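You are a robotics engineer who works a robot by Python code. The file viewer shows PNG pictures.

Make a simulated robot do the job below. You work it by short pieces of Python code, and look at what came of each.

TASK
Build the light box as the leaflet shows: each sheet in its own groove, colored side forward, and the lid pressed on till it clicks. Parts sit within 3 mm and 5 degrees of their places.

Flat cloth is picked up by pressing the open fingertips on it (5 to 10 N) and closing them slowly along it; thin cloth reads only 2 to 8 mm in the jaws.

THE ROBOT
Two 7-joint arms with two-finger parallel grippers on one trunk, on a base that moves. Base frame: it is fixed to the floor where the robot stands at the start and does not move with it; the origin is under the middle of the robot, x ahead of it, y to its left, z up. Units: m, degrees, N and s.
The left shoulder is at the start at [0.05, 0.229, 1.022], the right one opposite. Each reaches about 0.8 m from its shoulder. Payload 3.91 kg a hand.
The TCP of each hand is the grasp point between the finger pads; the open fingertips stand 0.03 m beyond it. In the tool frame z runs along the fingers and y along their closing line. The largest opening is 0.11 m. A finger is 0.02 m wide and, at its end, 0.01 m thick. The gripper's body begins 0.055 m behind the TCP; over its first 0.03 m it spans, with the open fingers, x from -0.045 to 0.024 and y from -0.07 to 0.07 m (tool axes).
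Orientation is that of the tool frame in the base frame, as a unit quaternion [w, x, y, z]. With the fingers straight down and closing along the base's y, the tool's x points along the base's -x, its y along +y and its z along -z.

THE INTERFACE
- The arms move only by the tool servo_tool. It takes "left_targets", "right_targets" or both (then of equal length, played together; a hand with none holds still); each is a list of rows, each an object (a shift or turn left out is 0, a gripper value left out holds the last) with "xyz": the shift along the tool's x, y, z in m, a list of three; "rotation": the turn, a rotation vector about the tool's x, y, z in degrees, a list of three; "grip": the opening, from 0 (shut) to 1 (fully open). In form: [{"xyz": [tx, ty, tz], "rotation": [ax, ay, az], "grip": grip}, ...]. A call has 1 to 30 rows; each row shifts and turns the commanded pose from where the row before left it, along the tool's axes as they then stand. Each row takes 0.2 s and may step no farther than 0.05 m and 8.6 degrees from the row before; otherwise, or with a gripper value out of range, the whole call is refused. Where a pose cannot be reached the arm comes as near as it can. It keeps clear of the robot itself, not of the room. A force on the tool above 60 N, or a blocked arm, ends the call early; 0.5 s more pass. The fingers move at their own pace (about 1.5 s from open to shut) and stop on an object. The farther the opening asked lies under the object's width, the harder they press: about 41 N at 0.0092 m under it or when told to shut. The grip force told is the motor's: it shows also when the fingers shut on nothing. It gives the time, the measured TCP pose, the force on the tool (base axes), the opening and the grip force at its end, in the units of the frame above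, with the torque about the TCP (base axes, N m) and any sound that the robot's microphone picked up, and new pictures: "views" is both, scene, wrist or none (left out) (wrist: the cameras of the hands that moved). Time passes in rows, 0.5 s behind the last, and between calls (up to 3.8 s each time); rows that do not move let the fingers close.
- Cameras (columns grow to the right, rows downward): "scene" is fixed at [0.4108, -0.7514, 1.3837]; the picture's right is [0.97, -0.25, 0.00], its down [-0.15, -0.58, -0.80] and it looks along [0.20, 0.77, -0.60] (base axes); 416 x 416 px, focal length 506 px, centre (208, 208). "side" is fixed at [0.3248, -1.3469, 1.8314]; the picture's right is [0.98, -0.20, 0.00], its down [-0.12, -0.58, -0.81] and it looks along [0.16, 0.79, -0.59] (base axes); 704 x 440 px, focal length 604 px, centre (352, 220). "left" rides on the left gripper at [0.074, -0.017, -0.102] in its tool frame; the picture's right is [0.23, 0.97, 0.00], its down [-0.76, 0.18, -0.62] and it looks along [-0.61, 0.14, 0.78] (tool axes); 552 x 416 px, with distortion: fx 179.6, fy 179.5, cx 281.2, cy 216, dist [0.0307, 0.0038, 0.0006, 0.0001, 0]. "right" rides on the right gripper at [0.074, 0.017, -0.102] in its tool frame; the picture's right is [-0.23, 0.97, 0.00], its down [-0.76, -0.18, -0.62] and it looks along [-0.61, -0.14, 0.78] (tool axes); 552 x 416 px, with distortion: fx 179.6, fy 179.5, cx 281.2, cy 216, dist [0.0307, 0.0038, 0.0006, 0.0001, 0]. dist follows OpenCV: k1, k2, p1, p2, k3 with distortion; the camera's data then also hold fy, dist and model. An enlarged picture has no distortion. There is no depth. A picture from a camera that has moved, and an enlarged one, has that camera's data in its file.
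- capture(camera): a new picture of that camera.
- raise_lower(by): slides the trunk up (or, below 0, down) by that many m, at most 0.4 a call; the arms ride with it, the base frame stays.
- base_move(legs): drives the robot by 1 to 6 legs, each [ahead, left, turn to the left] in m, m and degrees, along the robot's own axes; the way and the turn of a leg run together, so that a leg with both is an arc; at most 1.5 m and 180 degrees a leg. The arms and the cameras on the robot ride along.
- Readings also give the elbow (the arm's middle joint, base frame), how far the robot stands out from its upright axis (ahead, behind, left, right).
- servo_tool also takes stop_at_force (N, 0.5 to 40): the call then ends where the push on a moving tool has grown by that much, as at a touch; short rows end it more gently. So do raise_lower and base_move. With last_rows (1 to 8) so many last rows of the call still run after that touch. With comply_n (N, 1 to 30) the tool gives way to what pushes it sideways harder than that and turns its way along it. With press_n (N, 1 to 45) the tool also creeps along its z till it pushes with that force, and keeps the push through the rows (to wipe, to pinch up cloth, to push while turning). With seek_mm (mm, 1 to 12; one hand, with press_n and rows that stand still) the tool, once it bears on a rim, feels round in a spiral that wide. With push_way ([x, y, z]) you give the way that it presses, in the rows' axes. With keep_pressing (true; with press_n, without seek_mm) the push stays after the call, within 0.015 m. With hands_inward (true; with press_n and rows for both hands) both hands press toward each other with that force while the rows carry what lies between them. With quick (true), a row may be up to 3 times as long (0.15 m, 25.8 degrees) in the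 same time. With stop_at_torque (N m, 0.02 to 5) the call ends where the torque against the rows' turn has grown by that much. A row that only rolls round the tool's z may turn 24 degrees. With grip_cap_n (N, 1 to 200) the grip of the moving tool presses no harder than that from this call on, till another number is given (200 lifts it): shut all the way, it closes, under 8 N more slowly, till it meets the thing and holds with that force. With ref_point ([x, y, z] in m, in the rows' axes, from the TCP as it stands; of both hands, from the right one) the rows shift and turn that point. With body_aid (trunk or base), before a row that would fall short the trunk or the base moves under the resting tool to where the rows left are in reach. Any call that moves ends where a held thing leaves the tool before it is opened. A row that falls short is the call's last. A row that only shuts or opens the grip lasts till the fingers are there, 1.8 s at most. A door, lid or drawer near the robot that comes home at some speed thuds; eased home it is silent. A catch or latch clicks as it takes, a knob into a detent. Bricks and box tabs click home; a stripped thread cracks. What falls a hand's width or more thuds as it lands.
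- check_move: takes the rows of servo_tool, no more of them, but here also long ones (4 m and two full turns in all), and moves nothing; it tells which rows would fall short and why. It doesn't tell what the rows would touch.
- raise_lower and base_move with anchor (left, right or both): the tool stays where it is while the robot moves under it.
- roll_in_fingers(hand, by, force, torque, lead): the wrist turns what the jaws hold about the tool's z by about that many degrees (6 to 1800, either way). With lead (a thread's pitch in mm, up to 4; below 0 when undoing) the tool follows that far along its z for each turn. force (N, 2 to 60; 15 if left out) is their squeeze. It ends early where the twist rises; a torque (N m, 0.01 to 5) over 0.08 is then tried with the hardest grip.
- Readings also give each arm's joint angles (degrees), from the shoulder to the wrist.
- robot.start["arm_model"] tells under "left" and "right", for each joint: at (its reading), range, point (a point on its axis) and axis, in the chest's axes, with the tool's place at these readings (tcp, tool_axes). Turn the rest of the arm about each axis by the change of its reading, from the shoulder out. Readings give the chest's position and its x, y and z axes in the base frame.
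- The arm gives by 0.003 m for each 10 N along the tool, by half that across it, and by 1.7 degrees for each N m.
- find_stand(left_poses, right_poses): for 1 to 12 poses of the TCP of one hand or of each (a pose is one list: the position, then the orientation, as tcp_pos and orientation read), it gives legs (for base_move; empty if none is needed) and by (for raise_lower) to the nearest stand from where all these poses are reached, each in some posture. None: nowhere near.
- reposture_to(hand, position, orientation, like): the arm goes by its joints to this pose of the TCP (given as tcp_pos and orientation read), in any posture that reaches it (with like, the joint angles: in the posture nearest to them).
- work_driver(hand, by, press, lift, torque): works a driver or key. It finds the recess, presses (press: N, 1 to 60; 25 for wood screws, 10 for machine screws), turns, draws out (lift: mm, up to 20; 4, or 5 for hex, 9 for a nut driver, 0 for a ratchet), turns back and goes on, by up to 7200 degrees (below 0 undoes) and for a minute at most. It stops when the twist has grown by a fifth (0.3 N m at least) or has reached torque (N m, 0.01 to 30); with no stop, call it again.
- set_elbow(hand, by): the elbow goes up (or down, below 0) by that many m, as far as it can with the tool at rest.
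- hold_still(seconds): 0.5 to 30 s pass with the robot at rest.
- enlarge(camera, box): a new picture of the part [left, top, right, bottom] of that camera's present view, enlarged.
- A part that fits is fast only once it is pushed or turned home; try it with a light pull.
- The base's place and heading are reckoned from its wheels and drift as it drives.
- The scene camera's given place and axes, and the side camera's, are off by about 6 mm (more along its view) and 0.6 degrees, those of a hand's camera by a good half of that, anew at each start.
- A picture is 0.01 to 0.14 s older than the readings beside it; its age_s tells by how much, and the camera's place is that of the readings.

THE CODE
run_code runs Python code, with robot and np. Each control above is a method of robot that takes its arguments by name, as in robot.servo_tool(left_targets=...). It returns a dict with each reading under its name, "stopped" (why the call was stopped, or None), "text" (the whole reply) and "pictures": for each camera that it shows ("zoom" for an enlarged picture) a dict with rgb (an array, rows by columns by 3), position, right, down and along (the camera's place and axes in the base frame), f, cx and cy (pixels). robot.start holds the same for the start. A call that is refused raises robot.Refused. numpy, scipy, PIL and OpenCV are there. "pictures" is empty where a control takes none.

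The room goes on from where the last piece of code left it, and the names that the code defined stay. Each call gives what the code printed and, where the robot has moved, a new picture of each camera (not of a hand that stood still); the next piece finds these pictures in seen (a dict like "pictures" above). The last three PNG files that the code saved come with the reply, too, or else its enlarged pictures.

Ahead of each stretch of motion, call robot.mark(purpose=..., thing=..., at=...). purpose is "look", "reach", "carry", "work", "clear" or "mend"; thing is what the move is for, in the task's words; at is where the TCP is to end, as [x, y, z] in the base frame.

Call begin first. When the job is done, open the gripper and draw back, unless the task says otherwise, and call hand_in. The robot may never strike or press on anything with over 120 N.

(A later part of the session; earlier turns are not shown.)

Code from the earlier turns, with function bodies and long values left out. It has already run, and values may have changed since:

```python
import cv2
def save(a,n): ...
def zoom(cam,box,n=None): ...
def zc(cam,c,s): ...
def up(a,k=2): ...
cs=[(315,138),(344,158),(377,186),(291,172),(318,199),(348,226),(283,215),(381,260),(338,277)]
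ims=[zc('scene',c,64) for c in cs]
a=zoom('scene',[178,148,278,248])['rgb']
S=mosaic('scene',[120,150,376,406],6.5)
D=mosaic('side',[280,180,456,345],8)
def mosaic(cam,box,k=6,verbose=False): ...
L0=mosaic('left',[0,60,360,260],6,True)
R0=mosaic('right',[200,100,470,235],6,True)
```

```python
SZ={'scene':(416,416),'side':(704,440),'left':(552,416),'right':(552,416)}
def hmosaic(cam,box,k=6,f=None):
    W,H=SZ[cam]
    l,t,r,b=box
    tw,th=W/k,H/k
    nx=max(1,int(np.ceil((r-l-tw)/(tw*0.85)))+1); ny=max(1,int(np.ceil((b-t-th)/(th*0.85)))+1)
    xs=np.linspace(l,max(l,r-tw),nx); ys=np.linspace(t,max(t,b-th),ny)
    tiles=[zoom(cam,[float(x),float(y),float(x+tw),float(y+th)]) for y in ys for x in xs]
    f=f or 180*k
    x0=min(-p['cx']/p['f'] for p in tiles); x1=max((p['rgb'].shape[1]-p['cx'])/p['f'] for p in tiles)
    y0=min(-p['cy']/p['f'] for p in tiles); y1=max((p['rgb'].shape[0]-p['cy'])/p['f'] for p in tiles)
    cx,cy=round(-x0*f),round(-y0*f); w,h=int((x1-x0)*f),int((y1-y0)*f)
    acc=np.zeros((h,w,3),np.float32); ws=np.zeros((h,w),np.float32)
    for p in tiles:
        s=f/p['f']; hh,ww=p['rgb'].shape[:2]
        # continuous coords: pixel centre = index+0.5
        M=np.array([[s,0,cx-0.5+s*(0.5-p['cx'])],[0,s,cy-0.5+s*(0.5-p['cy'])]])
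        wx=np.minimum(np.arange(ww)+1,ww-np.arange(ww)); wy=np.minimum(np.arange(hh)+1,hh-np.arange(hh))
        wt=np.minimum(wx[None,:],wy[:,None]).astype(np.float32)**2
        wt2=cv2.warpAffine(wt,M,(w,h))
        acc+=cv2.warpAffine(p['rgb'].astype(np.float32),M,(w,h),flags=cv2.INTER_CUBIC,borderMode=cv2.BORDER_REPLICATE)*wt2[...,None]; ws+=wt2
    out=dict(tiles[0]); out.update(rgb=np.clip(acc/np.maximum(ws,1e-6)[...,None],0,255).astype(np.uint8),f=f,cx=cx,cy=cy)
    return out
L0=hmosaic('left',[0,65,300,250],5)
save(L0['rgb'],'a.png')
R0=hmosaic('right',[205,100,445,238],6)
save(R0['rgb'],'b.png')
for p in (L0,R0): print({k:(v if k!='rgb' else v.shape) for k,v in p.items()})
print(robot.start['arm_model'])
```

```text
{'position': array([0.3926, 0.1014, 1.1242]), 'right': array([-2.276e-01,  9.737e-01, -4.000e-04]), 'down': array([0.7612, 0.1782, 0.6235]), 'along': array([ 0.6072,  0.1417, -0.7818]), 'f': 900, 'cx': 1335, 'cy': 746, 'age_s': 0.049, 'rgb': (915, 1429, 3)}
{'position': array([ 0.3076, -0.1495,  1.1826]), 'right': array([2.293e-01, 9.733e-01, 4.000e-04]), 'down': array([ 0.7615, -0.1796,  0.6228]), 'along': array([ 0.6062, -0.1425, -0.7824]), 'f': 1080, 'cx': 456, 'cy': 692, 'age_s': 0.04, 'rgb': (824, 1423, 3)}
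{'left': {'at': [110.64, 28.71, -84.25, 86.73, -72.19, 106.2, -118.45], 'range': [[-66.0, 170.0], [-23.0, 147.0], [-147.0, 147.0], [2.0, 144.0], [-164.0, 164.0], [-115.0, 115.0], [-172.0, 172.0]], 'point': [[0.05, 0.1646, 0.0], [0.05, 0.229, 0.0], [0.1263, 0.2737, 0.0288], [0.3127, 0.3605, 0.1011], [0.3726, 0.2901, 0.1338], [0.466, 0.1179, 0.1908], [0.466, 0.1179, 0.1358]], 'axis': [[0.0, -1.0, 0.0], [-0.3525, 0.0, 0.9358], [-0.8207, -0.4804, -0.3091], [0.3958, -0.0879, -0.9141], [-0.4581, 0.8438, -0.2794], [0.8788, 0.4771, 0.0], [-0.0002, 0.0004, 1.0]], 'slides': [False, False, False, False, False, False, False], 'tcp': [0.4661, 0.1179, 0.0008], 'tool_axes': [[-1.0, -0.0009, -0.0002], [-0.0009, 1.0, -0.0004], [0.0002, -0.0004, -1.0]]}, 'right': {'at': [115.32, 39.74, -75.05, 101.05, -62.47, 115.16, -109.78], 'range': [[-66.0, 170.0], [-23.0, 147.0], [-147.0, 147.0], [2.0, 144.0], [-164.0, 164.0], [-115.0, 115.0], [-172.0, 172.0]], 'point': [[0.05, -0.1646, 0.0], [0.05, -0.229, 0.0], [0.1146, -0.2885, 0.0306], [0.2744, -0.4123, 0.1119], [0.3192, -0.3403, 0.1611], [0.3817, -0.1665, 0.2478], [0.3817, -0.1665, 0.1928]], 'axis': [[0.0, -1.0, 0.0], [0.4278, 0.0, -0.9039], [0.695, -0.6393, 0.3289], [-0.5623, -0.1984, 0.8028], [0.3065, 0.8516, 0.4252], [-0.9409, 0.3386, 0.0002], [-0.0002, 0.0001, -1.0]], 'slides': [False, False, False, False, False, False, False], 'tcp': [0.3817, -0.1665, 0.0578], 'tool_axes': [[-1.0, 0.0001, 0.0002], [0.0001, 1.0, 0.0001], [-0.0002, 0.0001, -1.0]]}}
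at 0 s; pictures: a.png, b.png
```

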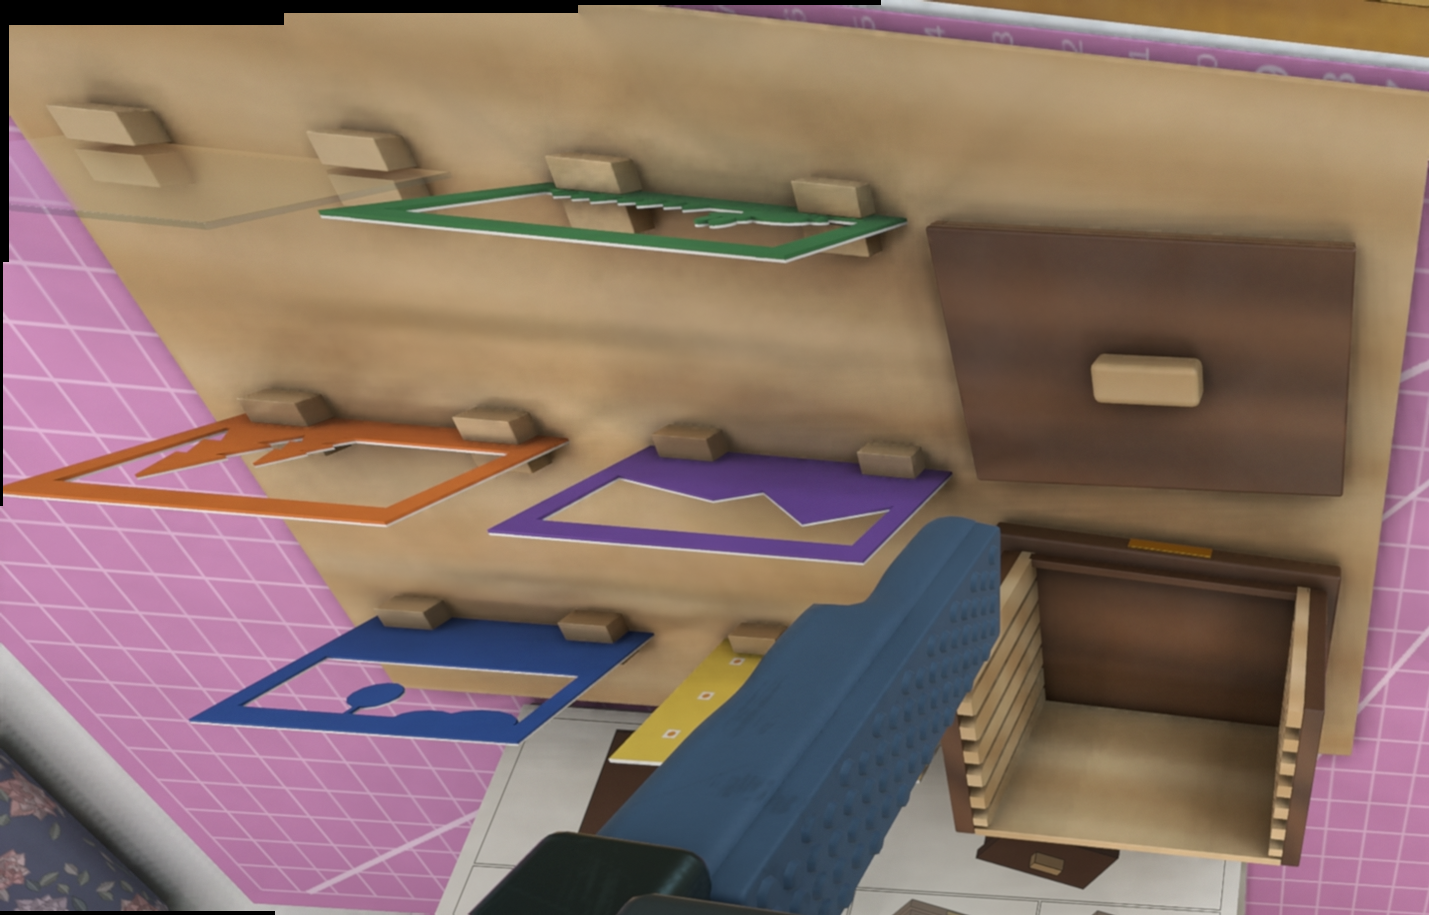

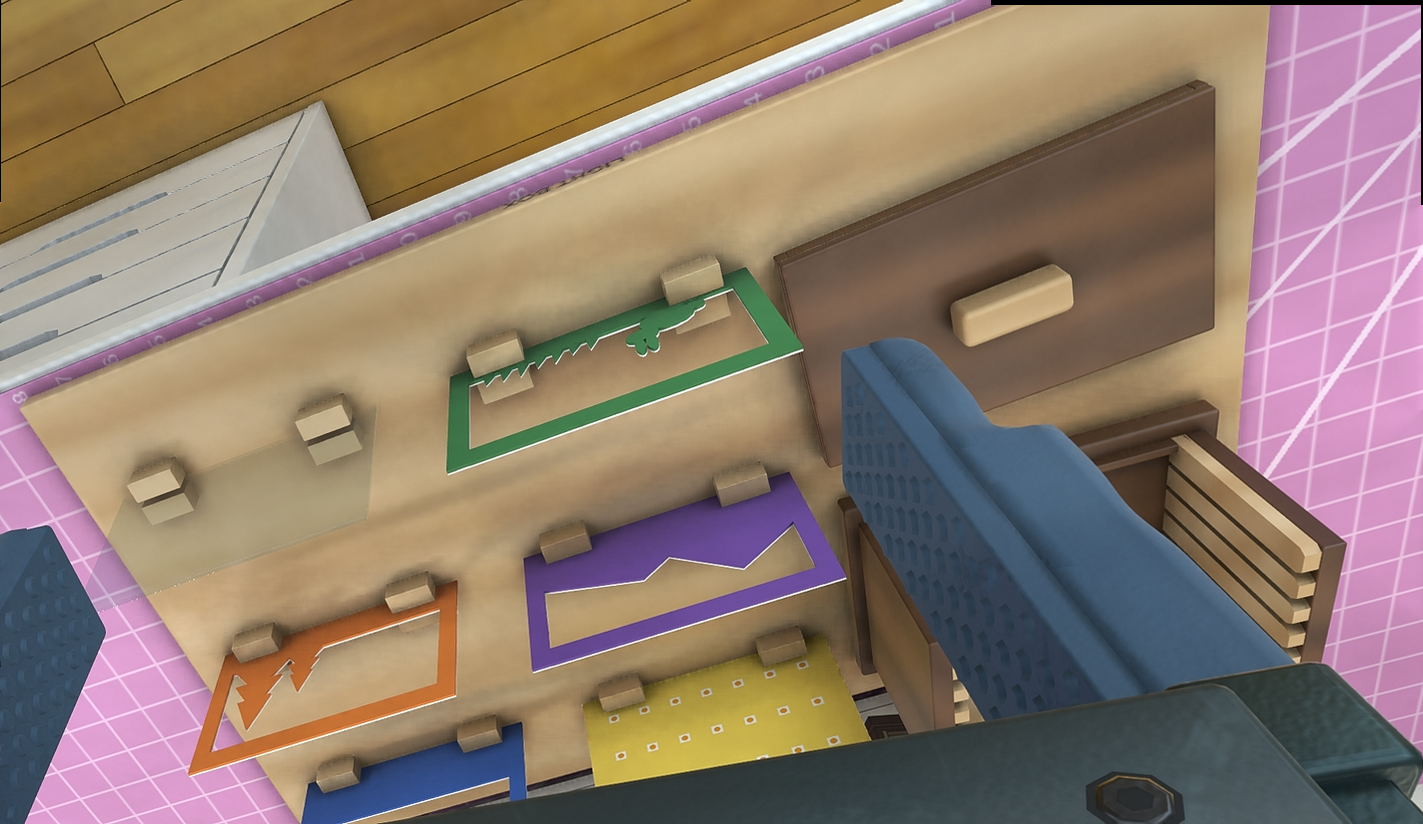

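```python
from scipy.spatial.transform import Rotation as Rot
from scipy.optimize import least_squares
np.set_printoptions(precision=4,suppress=True,linewidth=160)
V={'S':S,'D':D,'L0':L0,'R0':R0}
obs={'S':dict(gTL=(187,571),gTR=(355,910),gBR=(378,1171),pTL=(539,482),pTR=(743,797),pBR=(741,1057),yTL=(888,395),yTR=(1123,685),yBR=(1078,947),oTL=(806,895),oTR=(1085,1327),oBR=(1056,1589),bTL=(1177,783),bTR=(1494,1183),bBR=(1435,1443),cTL=(432,1009),cTR=(666,1476),
 XFL=(452,86),XBL=(714,38),XFR=(612,356),XBR=(904,294),LFL=(33,445),LBL=(320,369),LBR=(522,682),LFR=(204,768)),
'D':dict(gTL=(268,472),gTR=(391,723),gBR=(409,946),pTL=(556,409),pTR=(697,652),pBR=(704,873),yTL=(852,344),yTR=(1009,577),yBR=(989,799),oTL=(738,721),oTR=(905,1008),oBR=(904,1236),bTL=(1039,649),bTR=(1224,925),bBR=(1210,1152),cTL=(447,794),cTR=(594,1089),
 XFL=(500,72),XBL=(731,32),XFR=(622,306),XBR=(868,261),LFL=(131,378),LBL=(383,316),LBR=(545,580),LFR=(276,646)),
'L0':dict(gTL=(786,259),gTR=(320,212),gBL=(907,219),gBR=(548,183),pTL=(863,561),pTR=(489,531),pBL=(952,472),pBR=(650,447),oTL=(386,522),oBL=(569,438),oBR=(241,415),bTL=(519,742),bTR=(190,719),bBL=(654,633),bBR=(378,617),yTR=(610,760),cTL=(205,223),cBL=(447,171),
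 XFL=(1324,710),XBL=(1299,865),XBR=(957,831),LFL=(1355,249),LBL=(1342,495),LBR=(978,479),LFR=(927,232)),
'R0':dict(gTL=(802,350),gTR=(447,471),gBL=(746,268),gBR=(450,377),pTL=(845,577),pTR=(533,670),pBL=(790,473),pBR=(524,558),oTL=(456,695),oTR=(189,773),oBL=(457,581),oBR=(225,655),bBL=(522,722),bBR=(307,785),yBR=(583,705),cTL=(367,518),cBL=(377,406),
 XFL=(1346,544),LFL=(1214,88),LBL=(1214,327),LBR=(829,466),LFR=(779,262))}
def camR(p):
    R=np.array([p['right'],p['down'],p['along']]).T
    u,_,vt=np.linalg.svd(R); return u@vt
def campose(p,d=None):
    R=camR(p); c=np.array(p['position'],float)
    if d is not None:
        c=c+R@d[:3]; R=R@Rot.from_rotvec(d[3:6]).as_matrix()
    return R,c
def proj(p,X,d=None):
    R,c=campose(p,d); q=(np.asarray(X)-c)@R
    return np.stack([p['f']*q[...,0]/q[...,2]+p['cx'],p['f']*q[...,1]/q[...,2]+p['cy']],-1)
def ray(p,uv,d=None):
    R,c=campose(p,d); v=R@np.array([(uv[0]-p['cx'])/p['f'],(uv[1]-p['cy'])/p['f'],1]); return c,v/np.linalg.norm(v)
def tri(rs):
    A=sum(np.eye(3)-np.outer(v,v) for c,v in rs); b=sum((np.eye(3)-np.outer(v,v))@c for c,v in rs); return np.linalg.solve(A,b)
names=sorted({k for o in obs.values() for k in o})
X0=np.array([tri([ray(V[v],obs[v][n]) for v in obs if n in obs[v]]) for n in names])
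sig={'S':(.004,.4),'D':(.004,.4),'L0':(.002,.22),'R0':(.002,.22)}
def res(x):
    r=[];X=x[24:].reshape(-1,3)
    for i,v in enumerate(obs):
        d=x[6*i:6*i+6]
        idx=[names.index(n) for n in obs[v]]
        r.append(((proj(V[v],X[idx],d)-np.array(list(obs[v].values())))/1.5).ravel())
        r.append(d[:3]/sig[v][0]); r.append(d[3:]/np.radians(sig[v][1]))
    return np.concatenate(r)
sol=least_squares(res,np.r_[np.zeros(24),X0.ravel()],loss='soft_l1',x_scale=0.001)
P=dict(zip(names,sol.x[24:].reshape(-1,3)))
for n in names: print(n,P[n])
for i,v in enumerate(obs): print(v,sol.x[6*i:6*i+3],np.degrees(sol.x[6*i+3:6*i+6]))
print(sol.cost,np.abs(sol.fun).max())
for s in 'ybpogc':
    d=P[s+'TL']-P[s+'TR']; print(s,(P[s+'TL']+P[s+'TR'])/2,np.linalg.norm(d),np.degrees(np.arctan2(-d[0],d[1])), P[s+'TR']-P[s+'BR'] if s!='c' else P['cTL']-P['cBL'])
for s in 'XL':
  for a,b in (('FL','FR'),('BL','BR'),('BL','FL'),('BR','FR')):
    d=P[s+a]-P[s+b]; print(s,a,b,np.linalg.norm(d),np.degrees(np.arctan2(d[1],d[0])))
```

```text
LBL [0.5538 0.1415 0.7149]
LBR [ 0.5844 -0.0253  0.7122]
LFL [0.4533 0.1226 0.715 ]
LFR [ 0.4834 -0.0433  0.7145]
XBL [0.6938 0.153  0.8198]
XBR [ 0.7068 -0.0037  0.821 ]
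XFL [0.6024 0.1447 0.8198]
XFR [0.6188 0.0032 0.8091]
bBL [ 0.7183 -0.1997  0.7017]
bBR [ 0.7365 -0.3369  0.7038]
bTL [ 0.7143 -0.1997  0.8019]
bTR [ 0.7334 -0.3365  0.8017]
cBL [ 0.5087 -0.2287  0.7041]
cTL [ 0.5126 -0.2287  0.8023]
cTR [ 0.5313 -0.3656  0.8037]
gBL [ 0.4853 -0.0553  0.7023]
gBR [ 0.5043 -0.1921  0.7031]
gTL [ 0.4822 -0.056   0.8024]
gTR [ 0.501  -0.1927  0.8024]
oBL [ 0.6141 -0.2146  0.7011]
oBR [ 0.6322 -0.3522  0.7049]
oTL [ 0.6099 -0.2145  0.8023]
oTR [ 0.6291 -0.3512  0.8025]
pBL [ 0.5894 -0.0406  0.703 ]
pBR [ 0.6085 -0.1774  0.7027]
pTL [ 0.5856 -0.0417  0.8025]
pTR [ 0.6048 -0.178   0.8022]
yBR [ 0.7124 -0.1627  0.7038]
yTL [ 0.6964 -0.0239  0.8003]
yTR [ 0.7148 -0.1621  0.8024]
S [-0.0036 -0.0052 -0.0047] [ 0.0232  0.3161 -0.3396]
D [0.0018 0.0036 0.0004] [-0.2051  0.0115  0.2969]
L0 [-0.0014 -0.0053  0.0014] [0.317  0.0583 0.1106]
R0 [ 0.0043  0.0017 -0.0011] [-0.2961  0.195  -0.0149]
33.56348027524722 3.4712518358661932
y [ 0.7056 -0.093   0.8013] 0.13947258128238182 7.5832842087975 [0.0024 0.0006 0.0986]
b [ 0.7238 -0.2681  0.8018] 0.13816106225975552 7.940440146356411 [-0.0032  0.0004  0.0978]
p [ 0.5952 -0.1098  0.8023] 0.1376772621366763 8.015978890274948 [-0.0037 -0.0006  0.0995]
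o [ 0.6195 -0.2829  0.8024] 0.1380485429255199 7.9680145993965 [-0.0031  0.001   0.0975]
g [ 0.4916 -0.1243  0.8024] 0.1378998867636565 7.822563769891384 [-0.0033 -0.0005  0.0993]
c [ 0.5219 -0.2971  0.803 ] 0.13824454982614676 7.781793817688231 [0.0038 0.0001 0.0981]
X FL FR 0.14278061762637248 96.59864983981893
X BL BR 0.15725676753872644 94.72438785408262
X BL FL 0.09177501554588671 5.199448438613292
X BR FR 0.08906262992128941 -4.525739655128711
L FL FR 0.168577829955064 100.2854626365983
L BL BR 0.1696160395745194 100.39631792534254
L BL FL 0.10224545031735893 10.647940737992462
L BR FR 0.10259645880739915 10.078294454805716
at 0 s; pictures: none, as the robot has not moved
```

```python
def q_of(R):
    x,y,z,w=Rot.from_matrix(R).as_quat(); return [float(w),float(x),float(y),float(z)]
def R_of(q): return Rot.from_quat([q[1],q[2],q[3],q[0]]).as_matrix()
RD=np.diag([-1.,1,-1])
def Rz(a): return Rot.from_euler('z',a,degrees=True).as_matrix()
def Rt(yaw): return Rz(yaw)@RD
pts=[(0.7056,-0.093,0.82),(0.7056,-0.093,0.96),(0.724,-0.268,0.82),(0.724,-0.268,0.96),(0.49,-0.124,0.82),(0.52,-0.297,0.82),(0.52,-0.297,0.96),(0.69,0.073,0.96),(0.69,0.073,0.84),(0.52,0.05,0.745)]
for yaw in (97,-83):
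    print(yaw,Rt(yaw)[:,0])
    r=robot.find_stand(right_poses=[list(p)+q_of(Rt(yaw)) for p in pts]); print(r['text'])
a=zoom('side',[30,180,400,440])['rgb']; save(up(a),'a.png')
a=zoom('scene',[0,0,208,208])['rgb']; save(up(a),'b.png')
a=zoom('right',[150,0,450,226])['rgb']; save(up(a),'c.png')
dS=sol.x[0:6];dD=sol.x[6:12];dL=sol.x[12:18];dR=sol.x[18:24]
def onz(p,uv,z,d=None):
    c,v=ray(p,uv,d); return c+v*(z-c[2])/v[2]
sp=robot.start['pictures']
print('table edge',onz(R0,(0,365),0.69,dR),onz(R0,(900,0),0.69,dR))
print('lamp',tri([ray(sp['scene'],(238,120),dS),ray(sp['side'],(386,152),dD)]),onz(sp['scene'],(238,120),0.71,dS))
print('leaflet', onz(S,(1547,1265),0.692,dS), tri([ray(sp['scene'],(319.5,89.5),dS),ray(sp['side'],(435,139),dD)]))
print('foot', tri([ray(sp['scene'],(104,334),dS),ray(sp['side'],(273,323),dD)]),onz(sp['scene'],(104,334),0.03,dS))
print('knee', tri([ray(sp['scene'],(21,343),dS),ray(sp['side'],(215,323),dD)]),)
```

```text
97 [ 0.1219 -0.9925  0.    ]
legs: [[0.15, 0.075, 0.0], [0.0, 0.0, 15.0]]
by: 0.0
-83 [-0.1219  0.9925  0.    ]
legs: [[0.15, 0.075, 0.0], [0.0, 0.0, 15.0]]
by: 0.0
table edge [ 0.4547 -0.3989  0.69  ] [0.4007 0.0116 0.69  ]
lamp [0.8462 0.5609 0.6834] [0.8293 0.5143 0.71  ]
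leaflet [ 0.795  -0.2874  0.692 ] [0.8847 0.1522 0.9537]
foot [0.3553 0.3656 0.0715] [0.3552 0.3997 0.03  ]
knee [0.1499 0.2044 0.2846]
at 0 s; pictures: scene, side, a.png, b.png, c.png
```

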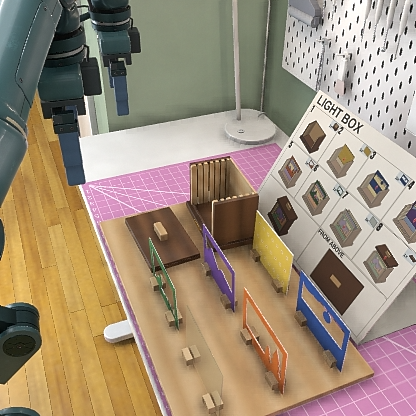

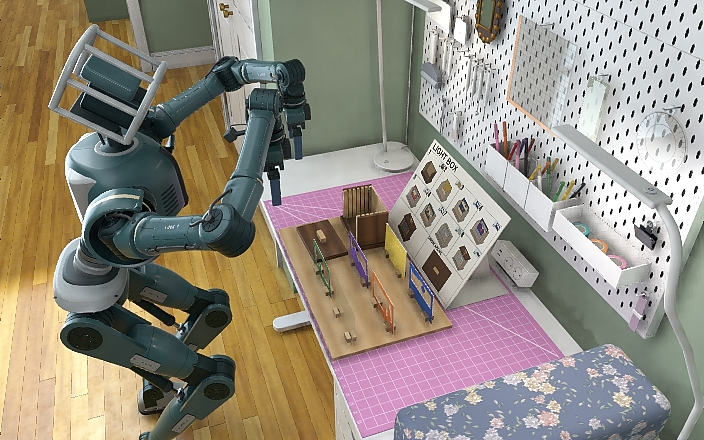

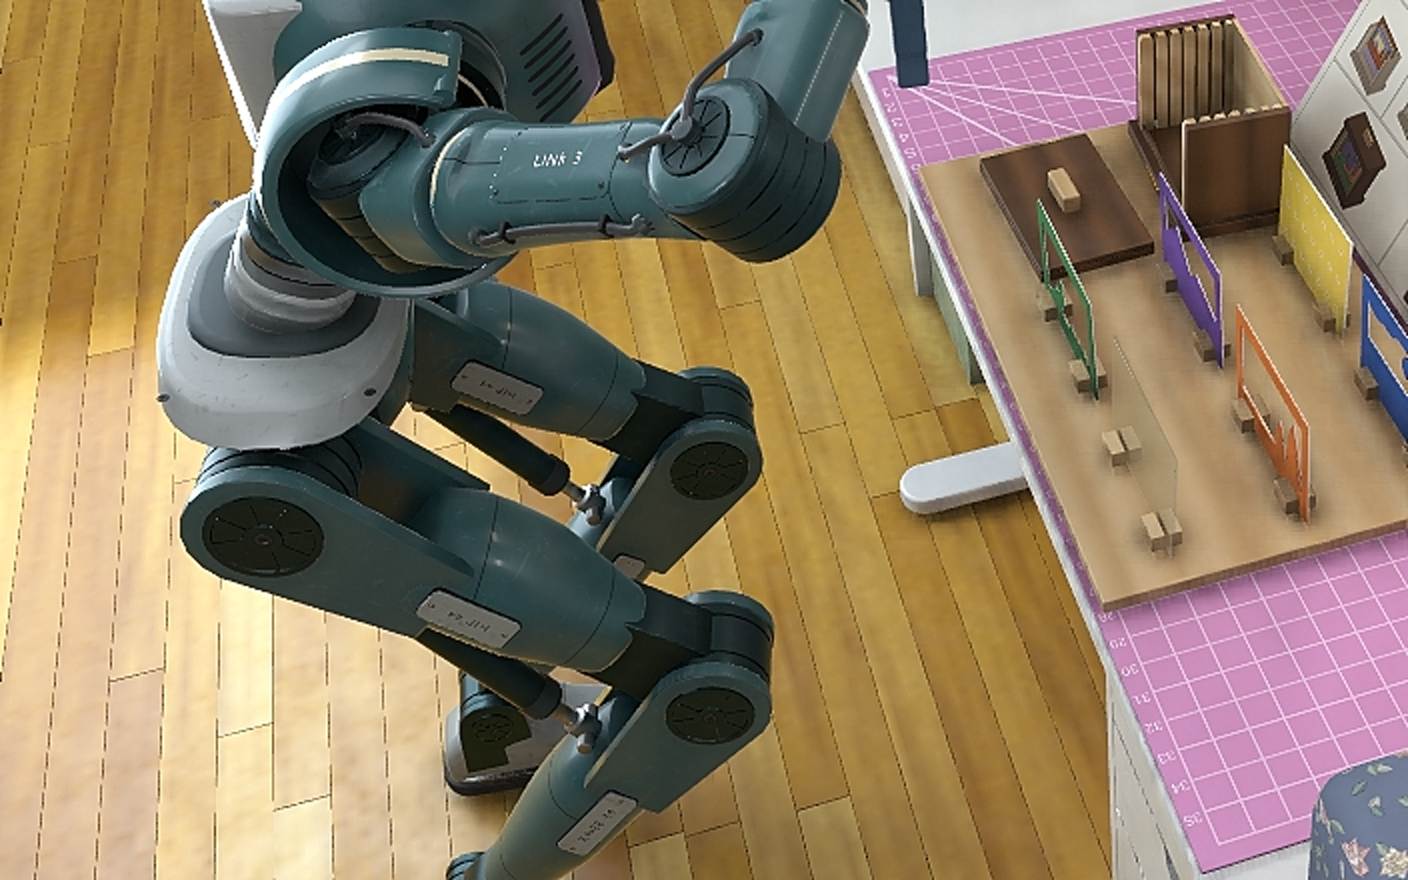

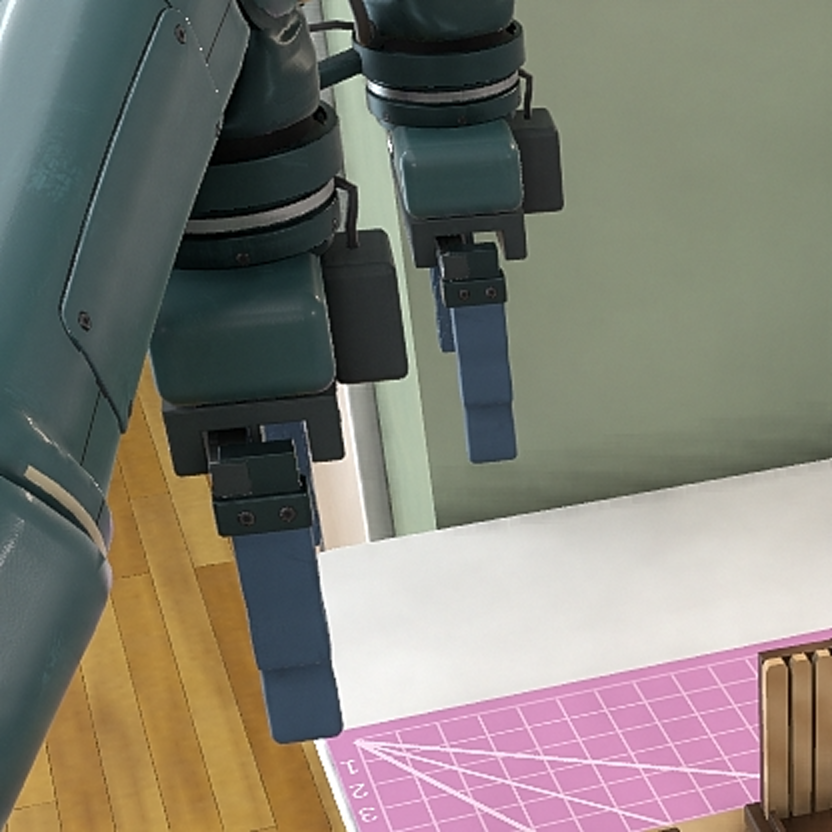

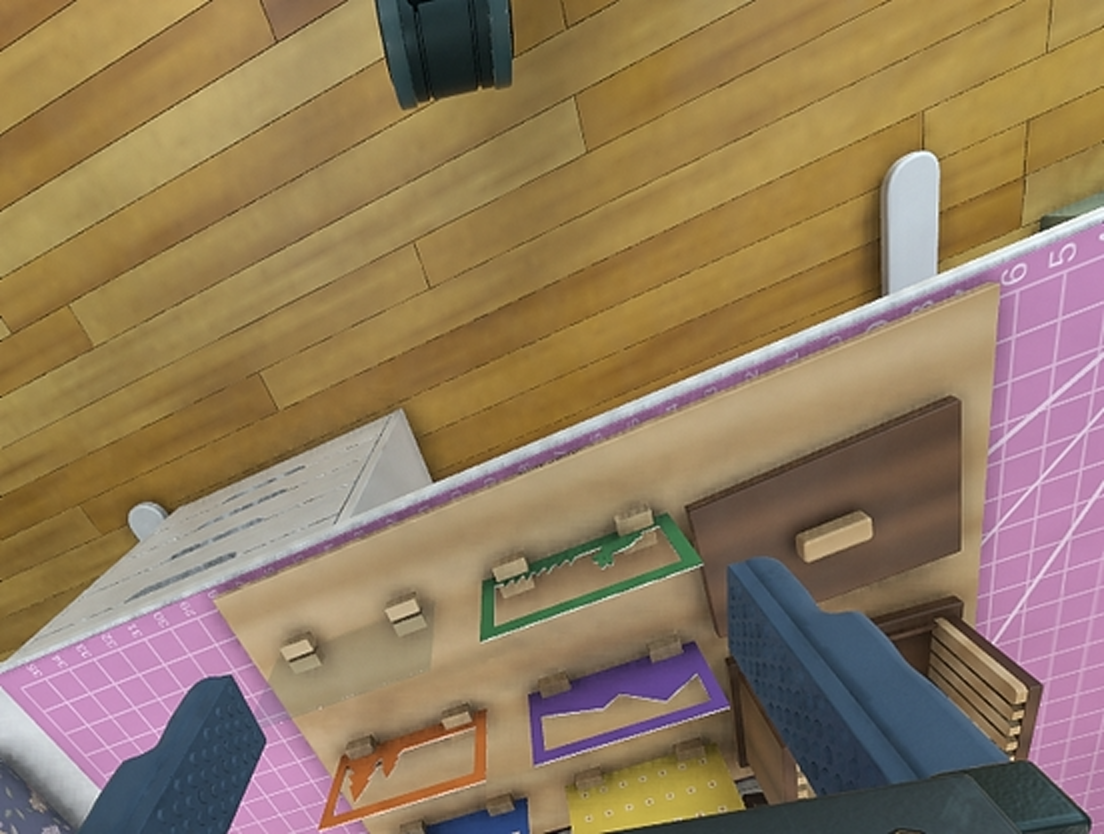

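```python
AM=robot.start['arm_model']
def fk(hand,q):
    m=AM[hand]; R=np.eye(3); t=np.zeros(3); pts=[]
    for i in range(7):
        a=np.array(m['axis'][i]);a=a/np.linalg.norm(a); p=np.array(m['point'][i])
        pts.append(R@p+t)
        Ri=Rot.from_rotvec(a*np.radians(q[i]-m['at'][i])).as_matrix()
        t=t+R@(p-Ri@p); R=R@Ri
    return R@np.array(m['tcp'])+t, R@np.array(m['tool_axes']).T, np.array(pts)
def ik(hand,p,R,base,q0=None,zc=1.022):
    Rb=Rz(base[2]); pc=Rb.T@(np.array(p)-np.array([base[0],base[1],zc])); Rc=Rb.T@R
    m=AM[hand]; rg=np.array(m['range']); q0=np.array(m['at'] if q0 is None else q0); q0=np.clip(q0,rg[:,0]+.5,rg[:,1]-.5)
    def f(q):
        pp,RR,_=fk(hand,q)
        return np.r_[(pp-pc)*1000,np.degrees(Rot.from_matrix(RR@Rc.T).as_rotvec())*3,(q-q0)*0.01]
    s=least_squares(f,q0,bounds=(rg[:,0],rg[:,1]))
    el=Rb@fk(hand,s.x)[2][3]+np.array([base[0],base[1],zc])
    return s.x,np.linalg.norm(s.fun[:6]),el
np.set_printoptions(precision=2)
for base in [(0.17,0.07,15),(0.18,0.09,10)]:
  for yaw in (97,-83):
    print(base,yaw)
    q=np.array(AM['right']['at']); q[6]-=(yaw-base[2])
    for p in pts:
        qq,e,el=ik('right',p,Rt(yaw),base,q); print('  ',p,np.round(qq),round(e,1),el)
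np.set_printoptions(precision=4)
```

```text
(0.17, 0.07, 15) 97
   (0.7056, -0.093, 0.82) [ 128.   43. -147.  119. -105.   55. -172.] 90.0 [ 0.52 -0.28  1.15]
   (0.7056, -0.093, 0.96) [ 101.   53.  -81.  112.  -90.  107. -172.] 120.9 [ 0.53 -0.31  1.06]
   (0.724, -0.268, 0.82) [ 125.   64. -147.  117. -123.   69. -172.] 148.4 [ 0.47 -0.37  1.09]
   (0.724, -0.268, 0.96) [ 148.   62. -147.  119. -104.   82. -172.] 177.7 [ 0.44 -0.37  1.14]
   (0.49, -0.124, 0.82) [ 134.   51. -147.  144.  -91.   67. -172.] 51.2 [ 0.49 -0.32  1.15]
   (0.52, -0.297, 0.82) [ 129.   77. -147.  144. -111.   99. -172.] 137.6 [ 0.42 -0.41  1.06]
   (0.52, -0.297, 0.96) [ 170.   83. -142.  144.  -73.  115. -172.] 149.2 [ 0.38 -0.43  1.07]
   (0.69, 0.073, 0.96) [  97.   30.  -77.   99.  -90.  105. -172.] 81.6 [ 0.58 -0.2   1.06]
   (0.69, 0.073, 0.84) [ 116.   27. -124.  106.  -90.   63. -172.] 69.2 [ 0.56 -0.19  1.14]
   (0.52, 0.05, 0.745) [  94.   35. -112.  125.  -99.   72. -172.] 0.0 [ 0.57 -0.23  1.03]
(0.17, 0.07, 15) -83
   (0.7056, -0.093, 0.82) [ 90.  57. -93.  98. -90.  88. -41.] 0.0 [ 0.52 -0.33  1.02]
   (0.7056, -0.093, 0.96) [103.  54. -85.  93. -81. 105. -42.] 0.0 [ 0.53 -0.32  1.07]
   (0.724, -0.268, 0.82) [ 92.  75. -94.  88. -89.  87. -68.] 0.0 [ 0.45 -0.4   1.02]
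   (0.724, -0.268, 0.96) [105.  71. -87.  83. -87. 108. -69.] 0.0 [ 0.46 -0.38  1.05]
   (0.49, -0.124, 0.82) [ 100.   80. -104.  144.  -90.   87.  -19.] 9.1 [ 0.42 -0.41  1.03]
   (0.52, -0.297, 0.82) [ 97. 112. -98. 131. -93.  91. -63.] 0.0 [ 0.26 -0.45  1.01]
   (0.52, -0.297, 0.96) [100. 105. -70. 125. -74. 115. -59.] 0.0 [ 0.3  -0.45  1.02]
   (0.69, 0.073, 0.96) [103.  29. -86.  84. -80. 102. -26.] 0.0 [ 0.58 -0.2   1.09]
   (0.69, 0.073, 0.84) [ 92.  31. -91.  89. -88.  90. -25.] 0.0 [ 0.58 -0.21  1.03]
   (0.52, 0.05, 0.745) [  80.   38.  -97.  125. -104.   84.    5.] 0.0 [ 0.57 -0.24  0.97]
(0.18, 0.09, 10) 97
   (0.7056, -0.093, 0.82) [ 127.   38. -147.  118. -106.   52. -172.] 93.0 [ 0.51 -0.27  1.16]
   (0.7056, -0.093, 0.96) [ 148.   37. -147.  122.  -92.   57. -172.] 125.4 [ 0.45 -0.28  1.23]
   (0.724, -0.268, 0.82) [ 123.   60. -147.  115. -125.   64. -172.] 149.5 [ 0.46 -0.36  1.1 ]
   (0.724, -0.268, 0.96) [ 145.   58. -147.  119. -107.   76. -172.] 180.1 [ 0.43 -0.36  1.16]
   (0.49, -0.124, 0.82) [ 134.   46. -147.  144.  -93.   64. -172.] 55.1 [ 0.48 -0.31  1.16]
   (0.52, -0.297, 0.82) [ 127.   73. -147.  144. -114.   95. -172.] 141.3 [ 0.41 -0.4   1.07]
   (0.52, -0.297, 0.96) [ 144.   81. -118.  144.  -76.  115. -172.] 157.8 [ 0.37 -0.42  1.07]
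   (0.69, 0.073, 0.96) [  98.   27.  -79.   99.  -90.  103. -172.] 86.8 [ 0.57 -0.2   1.07]
   (0.69, 0.073, 0.84) [ 119.   22. -127.  107.  -90.   58. -172.] 72.9 [ 0.55 -0.18  1.15]
   (0.52, 0.05, 0.745) [ 113.   22. -133.  125.  -90.   51. -172.] 1.3 [ 0.56 -0.18  1.12]
(0.18, 0.09, 10) -83
   (0.7056, -0.093, 0.82) [ 90.  53. -92.  96. -90.  88. -44.] 0.0 [ 0.51 -0.32  1.02]
   (0.7056, -0.093, 0.96) [103.  50. -85.  91. -81. 105. -44.] 0.0 [ 0.51 -0.31  1.07]
   (0.724, -0.268, 0.82) [ 91.  69. -94.  85. -89.  87. -71.] 0.0 [ 0.45 -0.38  1.02]
   (0.724, -0.268, 0.96) [105.  65. -87.  80. -87. 107. -72.] 0.0 [ 0.46 -0.37  1.06]
   (0.49, -0.124, 0.82) [ 96.  79. -99. 144. -91.  87. -22.] 3.6 [ 0.4  -0.41  1.03]
   (0.52, -0.297, 0.82) [ 97. 107. -98. 128. -92.  90. -65.] 0.0 [ 0.25 -0.44  1.01]
   (0.52, -0.297, 0.96) [104. 100. -75. 122. -76. 115. -62.] 0.0 [ 0.29 -0.44  1.02]
   (0.69, 0.073, 0.96) [103.  26. -86.  83. -79. 101. -28.] 0.0 [ 0.57 -0.19  1.09]
   (0.69, 0.073, 0.84) [ 92.  28. -92.  88. -88.  89. -27.] 0.0 [ 0.57 -0.2   1.03]
   (0.52, 0.05, 0.745) [  79.   36.  -97.  125. -105.   84.    3.] 0.0 [ 0.55 -0.25  0.97]
at 0 s; pictures: none, as the robot has not moved
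```

```python
A=zoom('side',[200,40,440,190]); save(up(A['rgb']),'a.png')
B=zoom('left',[330,20,552,260]); save(up(B['rgb']),'b.png')
C=zoom('side',[30,180,400,440])
print('table far edge',onz(sp['scene'],(82,135),0.69,dS),onz(sp['scene'],(222,111),0.69,dS))
print('wall foot',onz(C,(970/2,383/2),0,dD), onz(C,(918/2,293/2),0,dD))
print('heel',onz(C,(450/2,790/2),0.0,dD),onz(C,(445/2,720/2),0.03,dD),onz(C,(598/2,688/2),0.03,dD))
print('table foot',onz(C,(900/2,490/2),0.03,dD),onz(C,(920/2,512/2),0.0,dD))
```

```text
table far edge [0.3841 0.5673 0.69  ] [0.8114 0.6206 0.69  ]
wall foot [0.4611 0.5964 0.    ] [0.4143 0.7871 0.    ]
heel [-0.1518  0.0952  0.    ] [-0.1557  0.1635  0.03  ] [0.0037 0.1729 0.03  ]
table foot [0.3533 0.3976 0.03  ] [0.3737 0.3857 0.    ]
at 0 s; pictures: a.png, b.png
```

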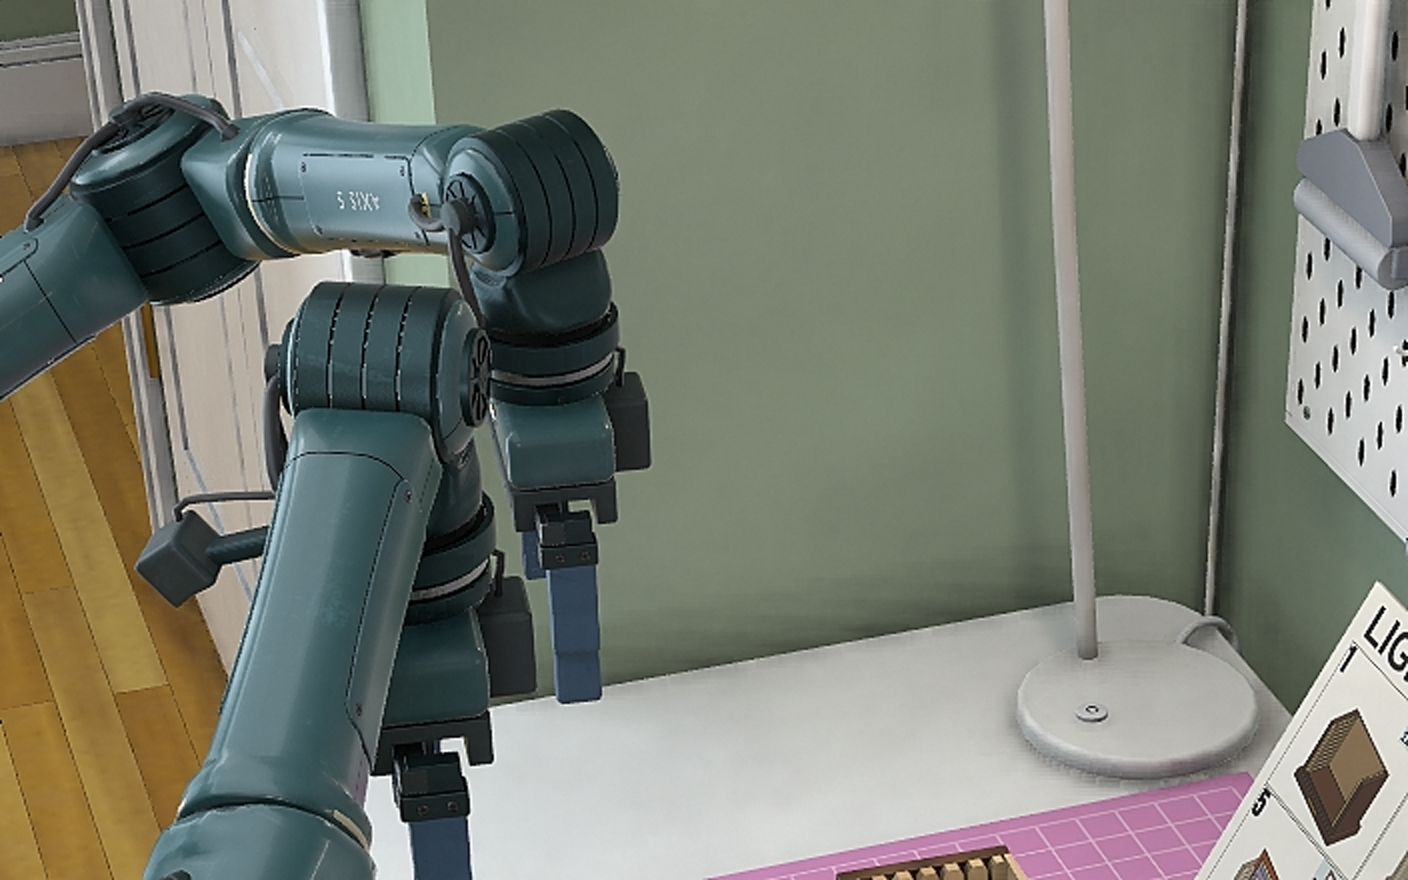

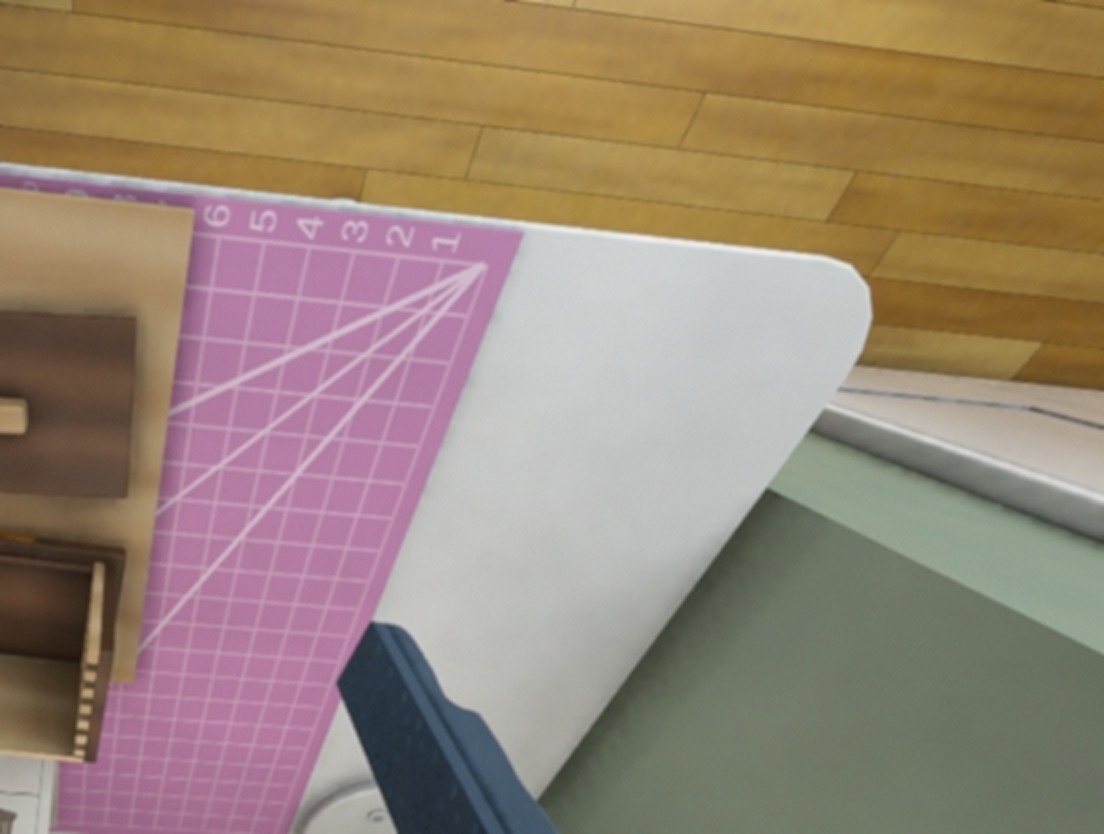

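```python
robot.mark(purpose='reach',thing='yellow sheet',at=[0.533,0.016,1.08])
r=robot.base_move(legs=[[0.135,0.086,12]])
print(r['text'])
last=r
R1=hmosaic('right',[120,30,420,250],5); save(R1['rgb'],'a.png')
L1=hmosaic('left',[0,40,230,190],6); save(L1['rgb'],'b.png')
for p in (R1,L1): print({k:(v if k!='rgb' else v.shape) for k,v in p.items()})
```

```text
time_s: 1.7
left_tcp_pos: [0.5574, 0.3102, 1.023]
left_orientation: [-0.001, -0.105, 0.994, 0.0]
left_wrist_force: [0.0, -0.5, 0.1]
left_ft_torque: [-0.03, -0.02, 0.04]
left_gripper_width: 0.11
left_gripper_force: 0.0
left_joint angles: [110.6, 28.7, -84.2, 86.7, -72.2, 106.2, -118.4]
left_elbow: [0.3594, 0.5151, 1.1241]
right_tcp_pos: [0.5331, 0.0144, 1.0789]
right_orientation: [0.001, -0.105, 0.994, 0.001]
right_wrist_force: [-0.3, 0.5, 0.7]
right_ft_torque: [0.0, -0.01, -0.02]
right_gripper_width: 0.1102
right_gripper_force: 0.0
right_joint angles: [115.3, 39.7, -75.1, 101.0, -62.5, 115.2, -109.8]
right_elbow: [0.4801, -0.2491, 1.1331]
trunk travel left (down, up): [-0.242, 0.261]
robot x, y, heading: [0.1251, 0.0989, 12.0]
stands out: [0.512, 0.295, 0.425, 0.479]
chest position: [0.1256, 0.0981, 1.023]
chest axes: [[0.9781, 0.2082, -0.0002], [-0.2082, 0.9781, -0.0002], [0.0002, 0.0002, 1.0]]
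{'position': array([0.4582, 0.016 , 1.1825]), 'right': array([0.0182, 0.9998, 0.001 ]), 'down': array([ 0.7824, -0.0148,  0.6226]), 'along': array([ 0.6224, -0.0106, -0.7826]), 'f': 900, 'cx': 795, 'cy': 911, 'age_s': 0.038, 'rgb': (1081, 1483, 3)}
{'position': array([0.4883, 0.2779, 1.124 ]), 'right': array([-0.4261,  0.9047, -0.0023]), 'down': array([0.7072, 0.3347, 0.6229]), 'along': array([ 0.5642,  0.2638, -0.7823]), 'f': 1080, 'cx': 1594, 'cy': 1028, 'age_s': 0.046, 'rgb': (881, 1295, 3)}
at 2 s; pictures: scene, right, left, side, a.png, b.png
```

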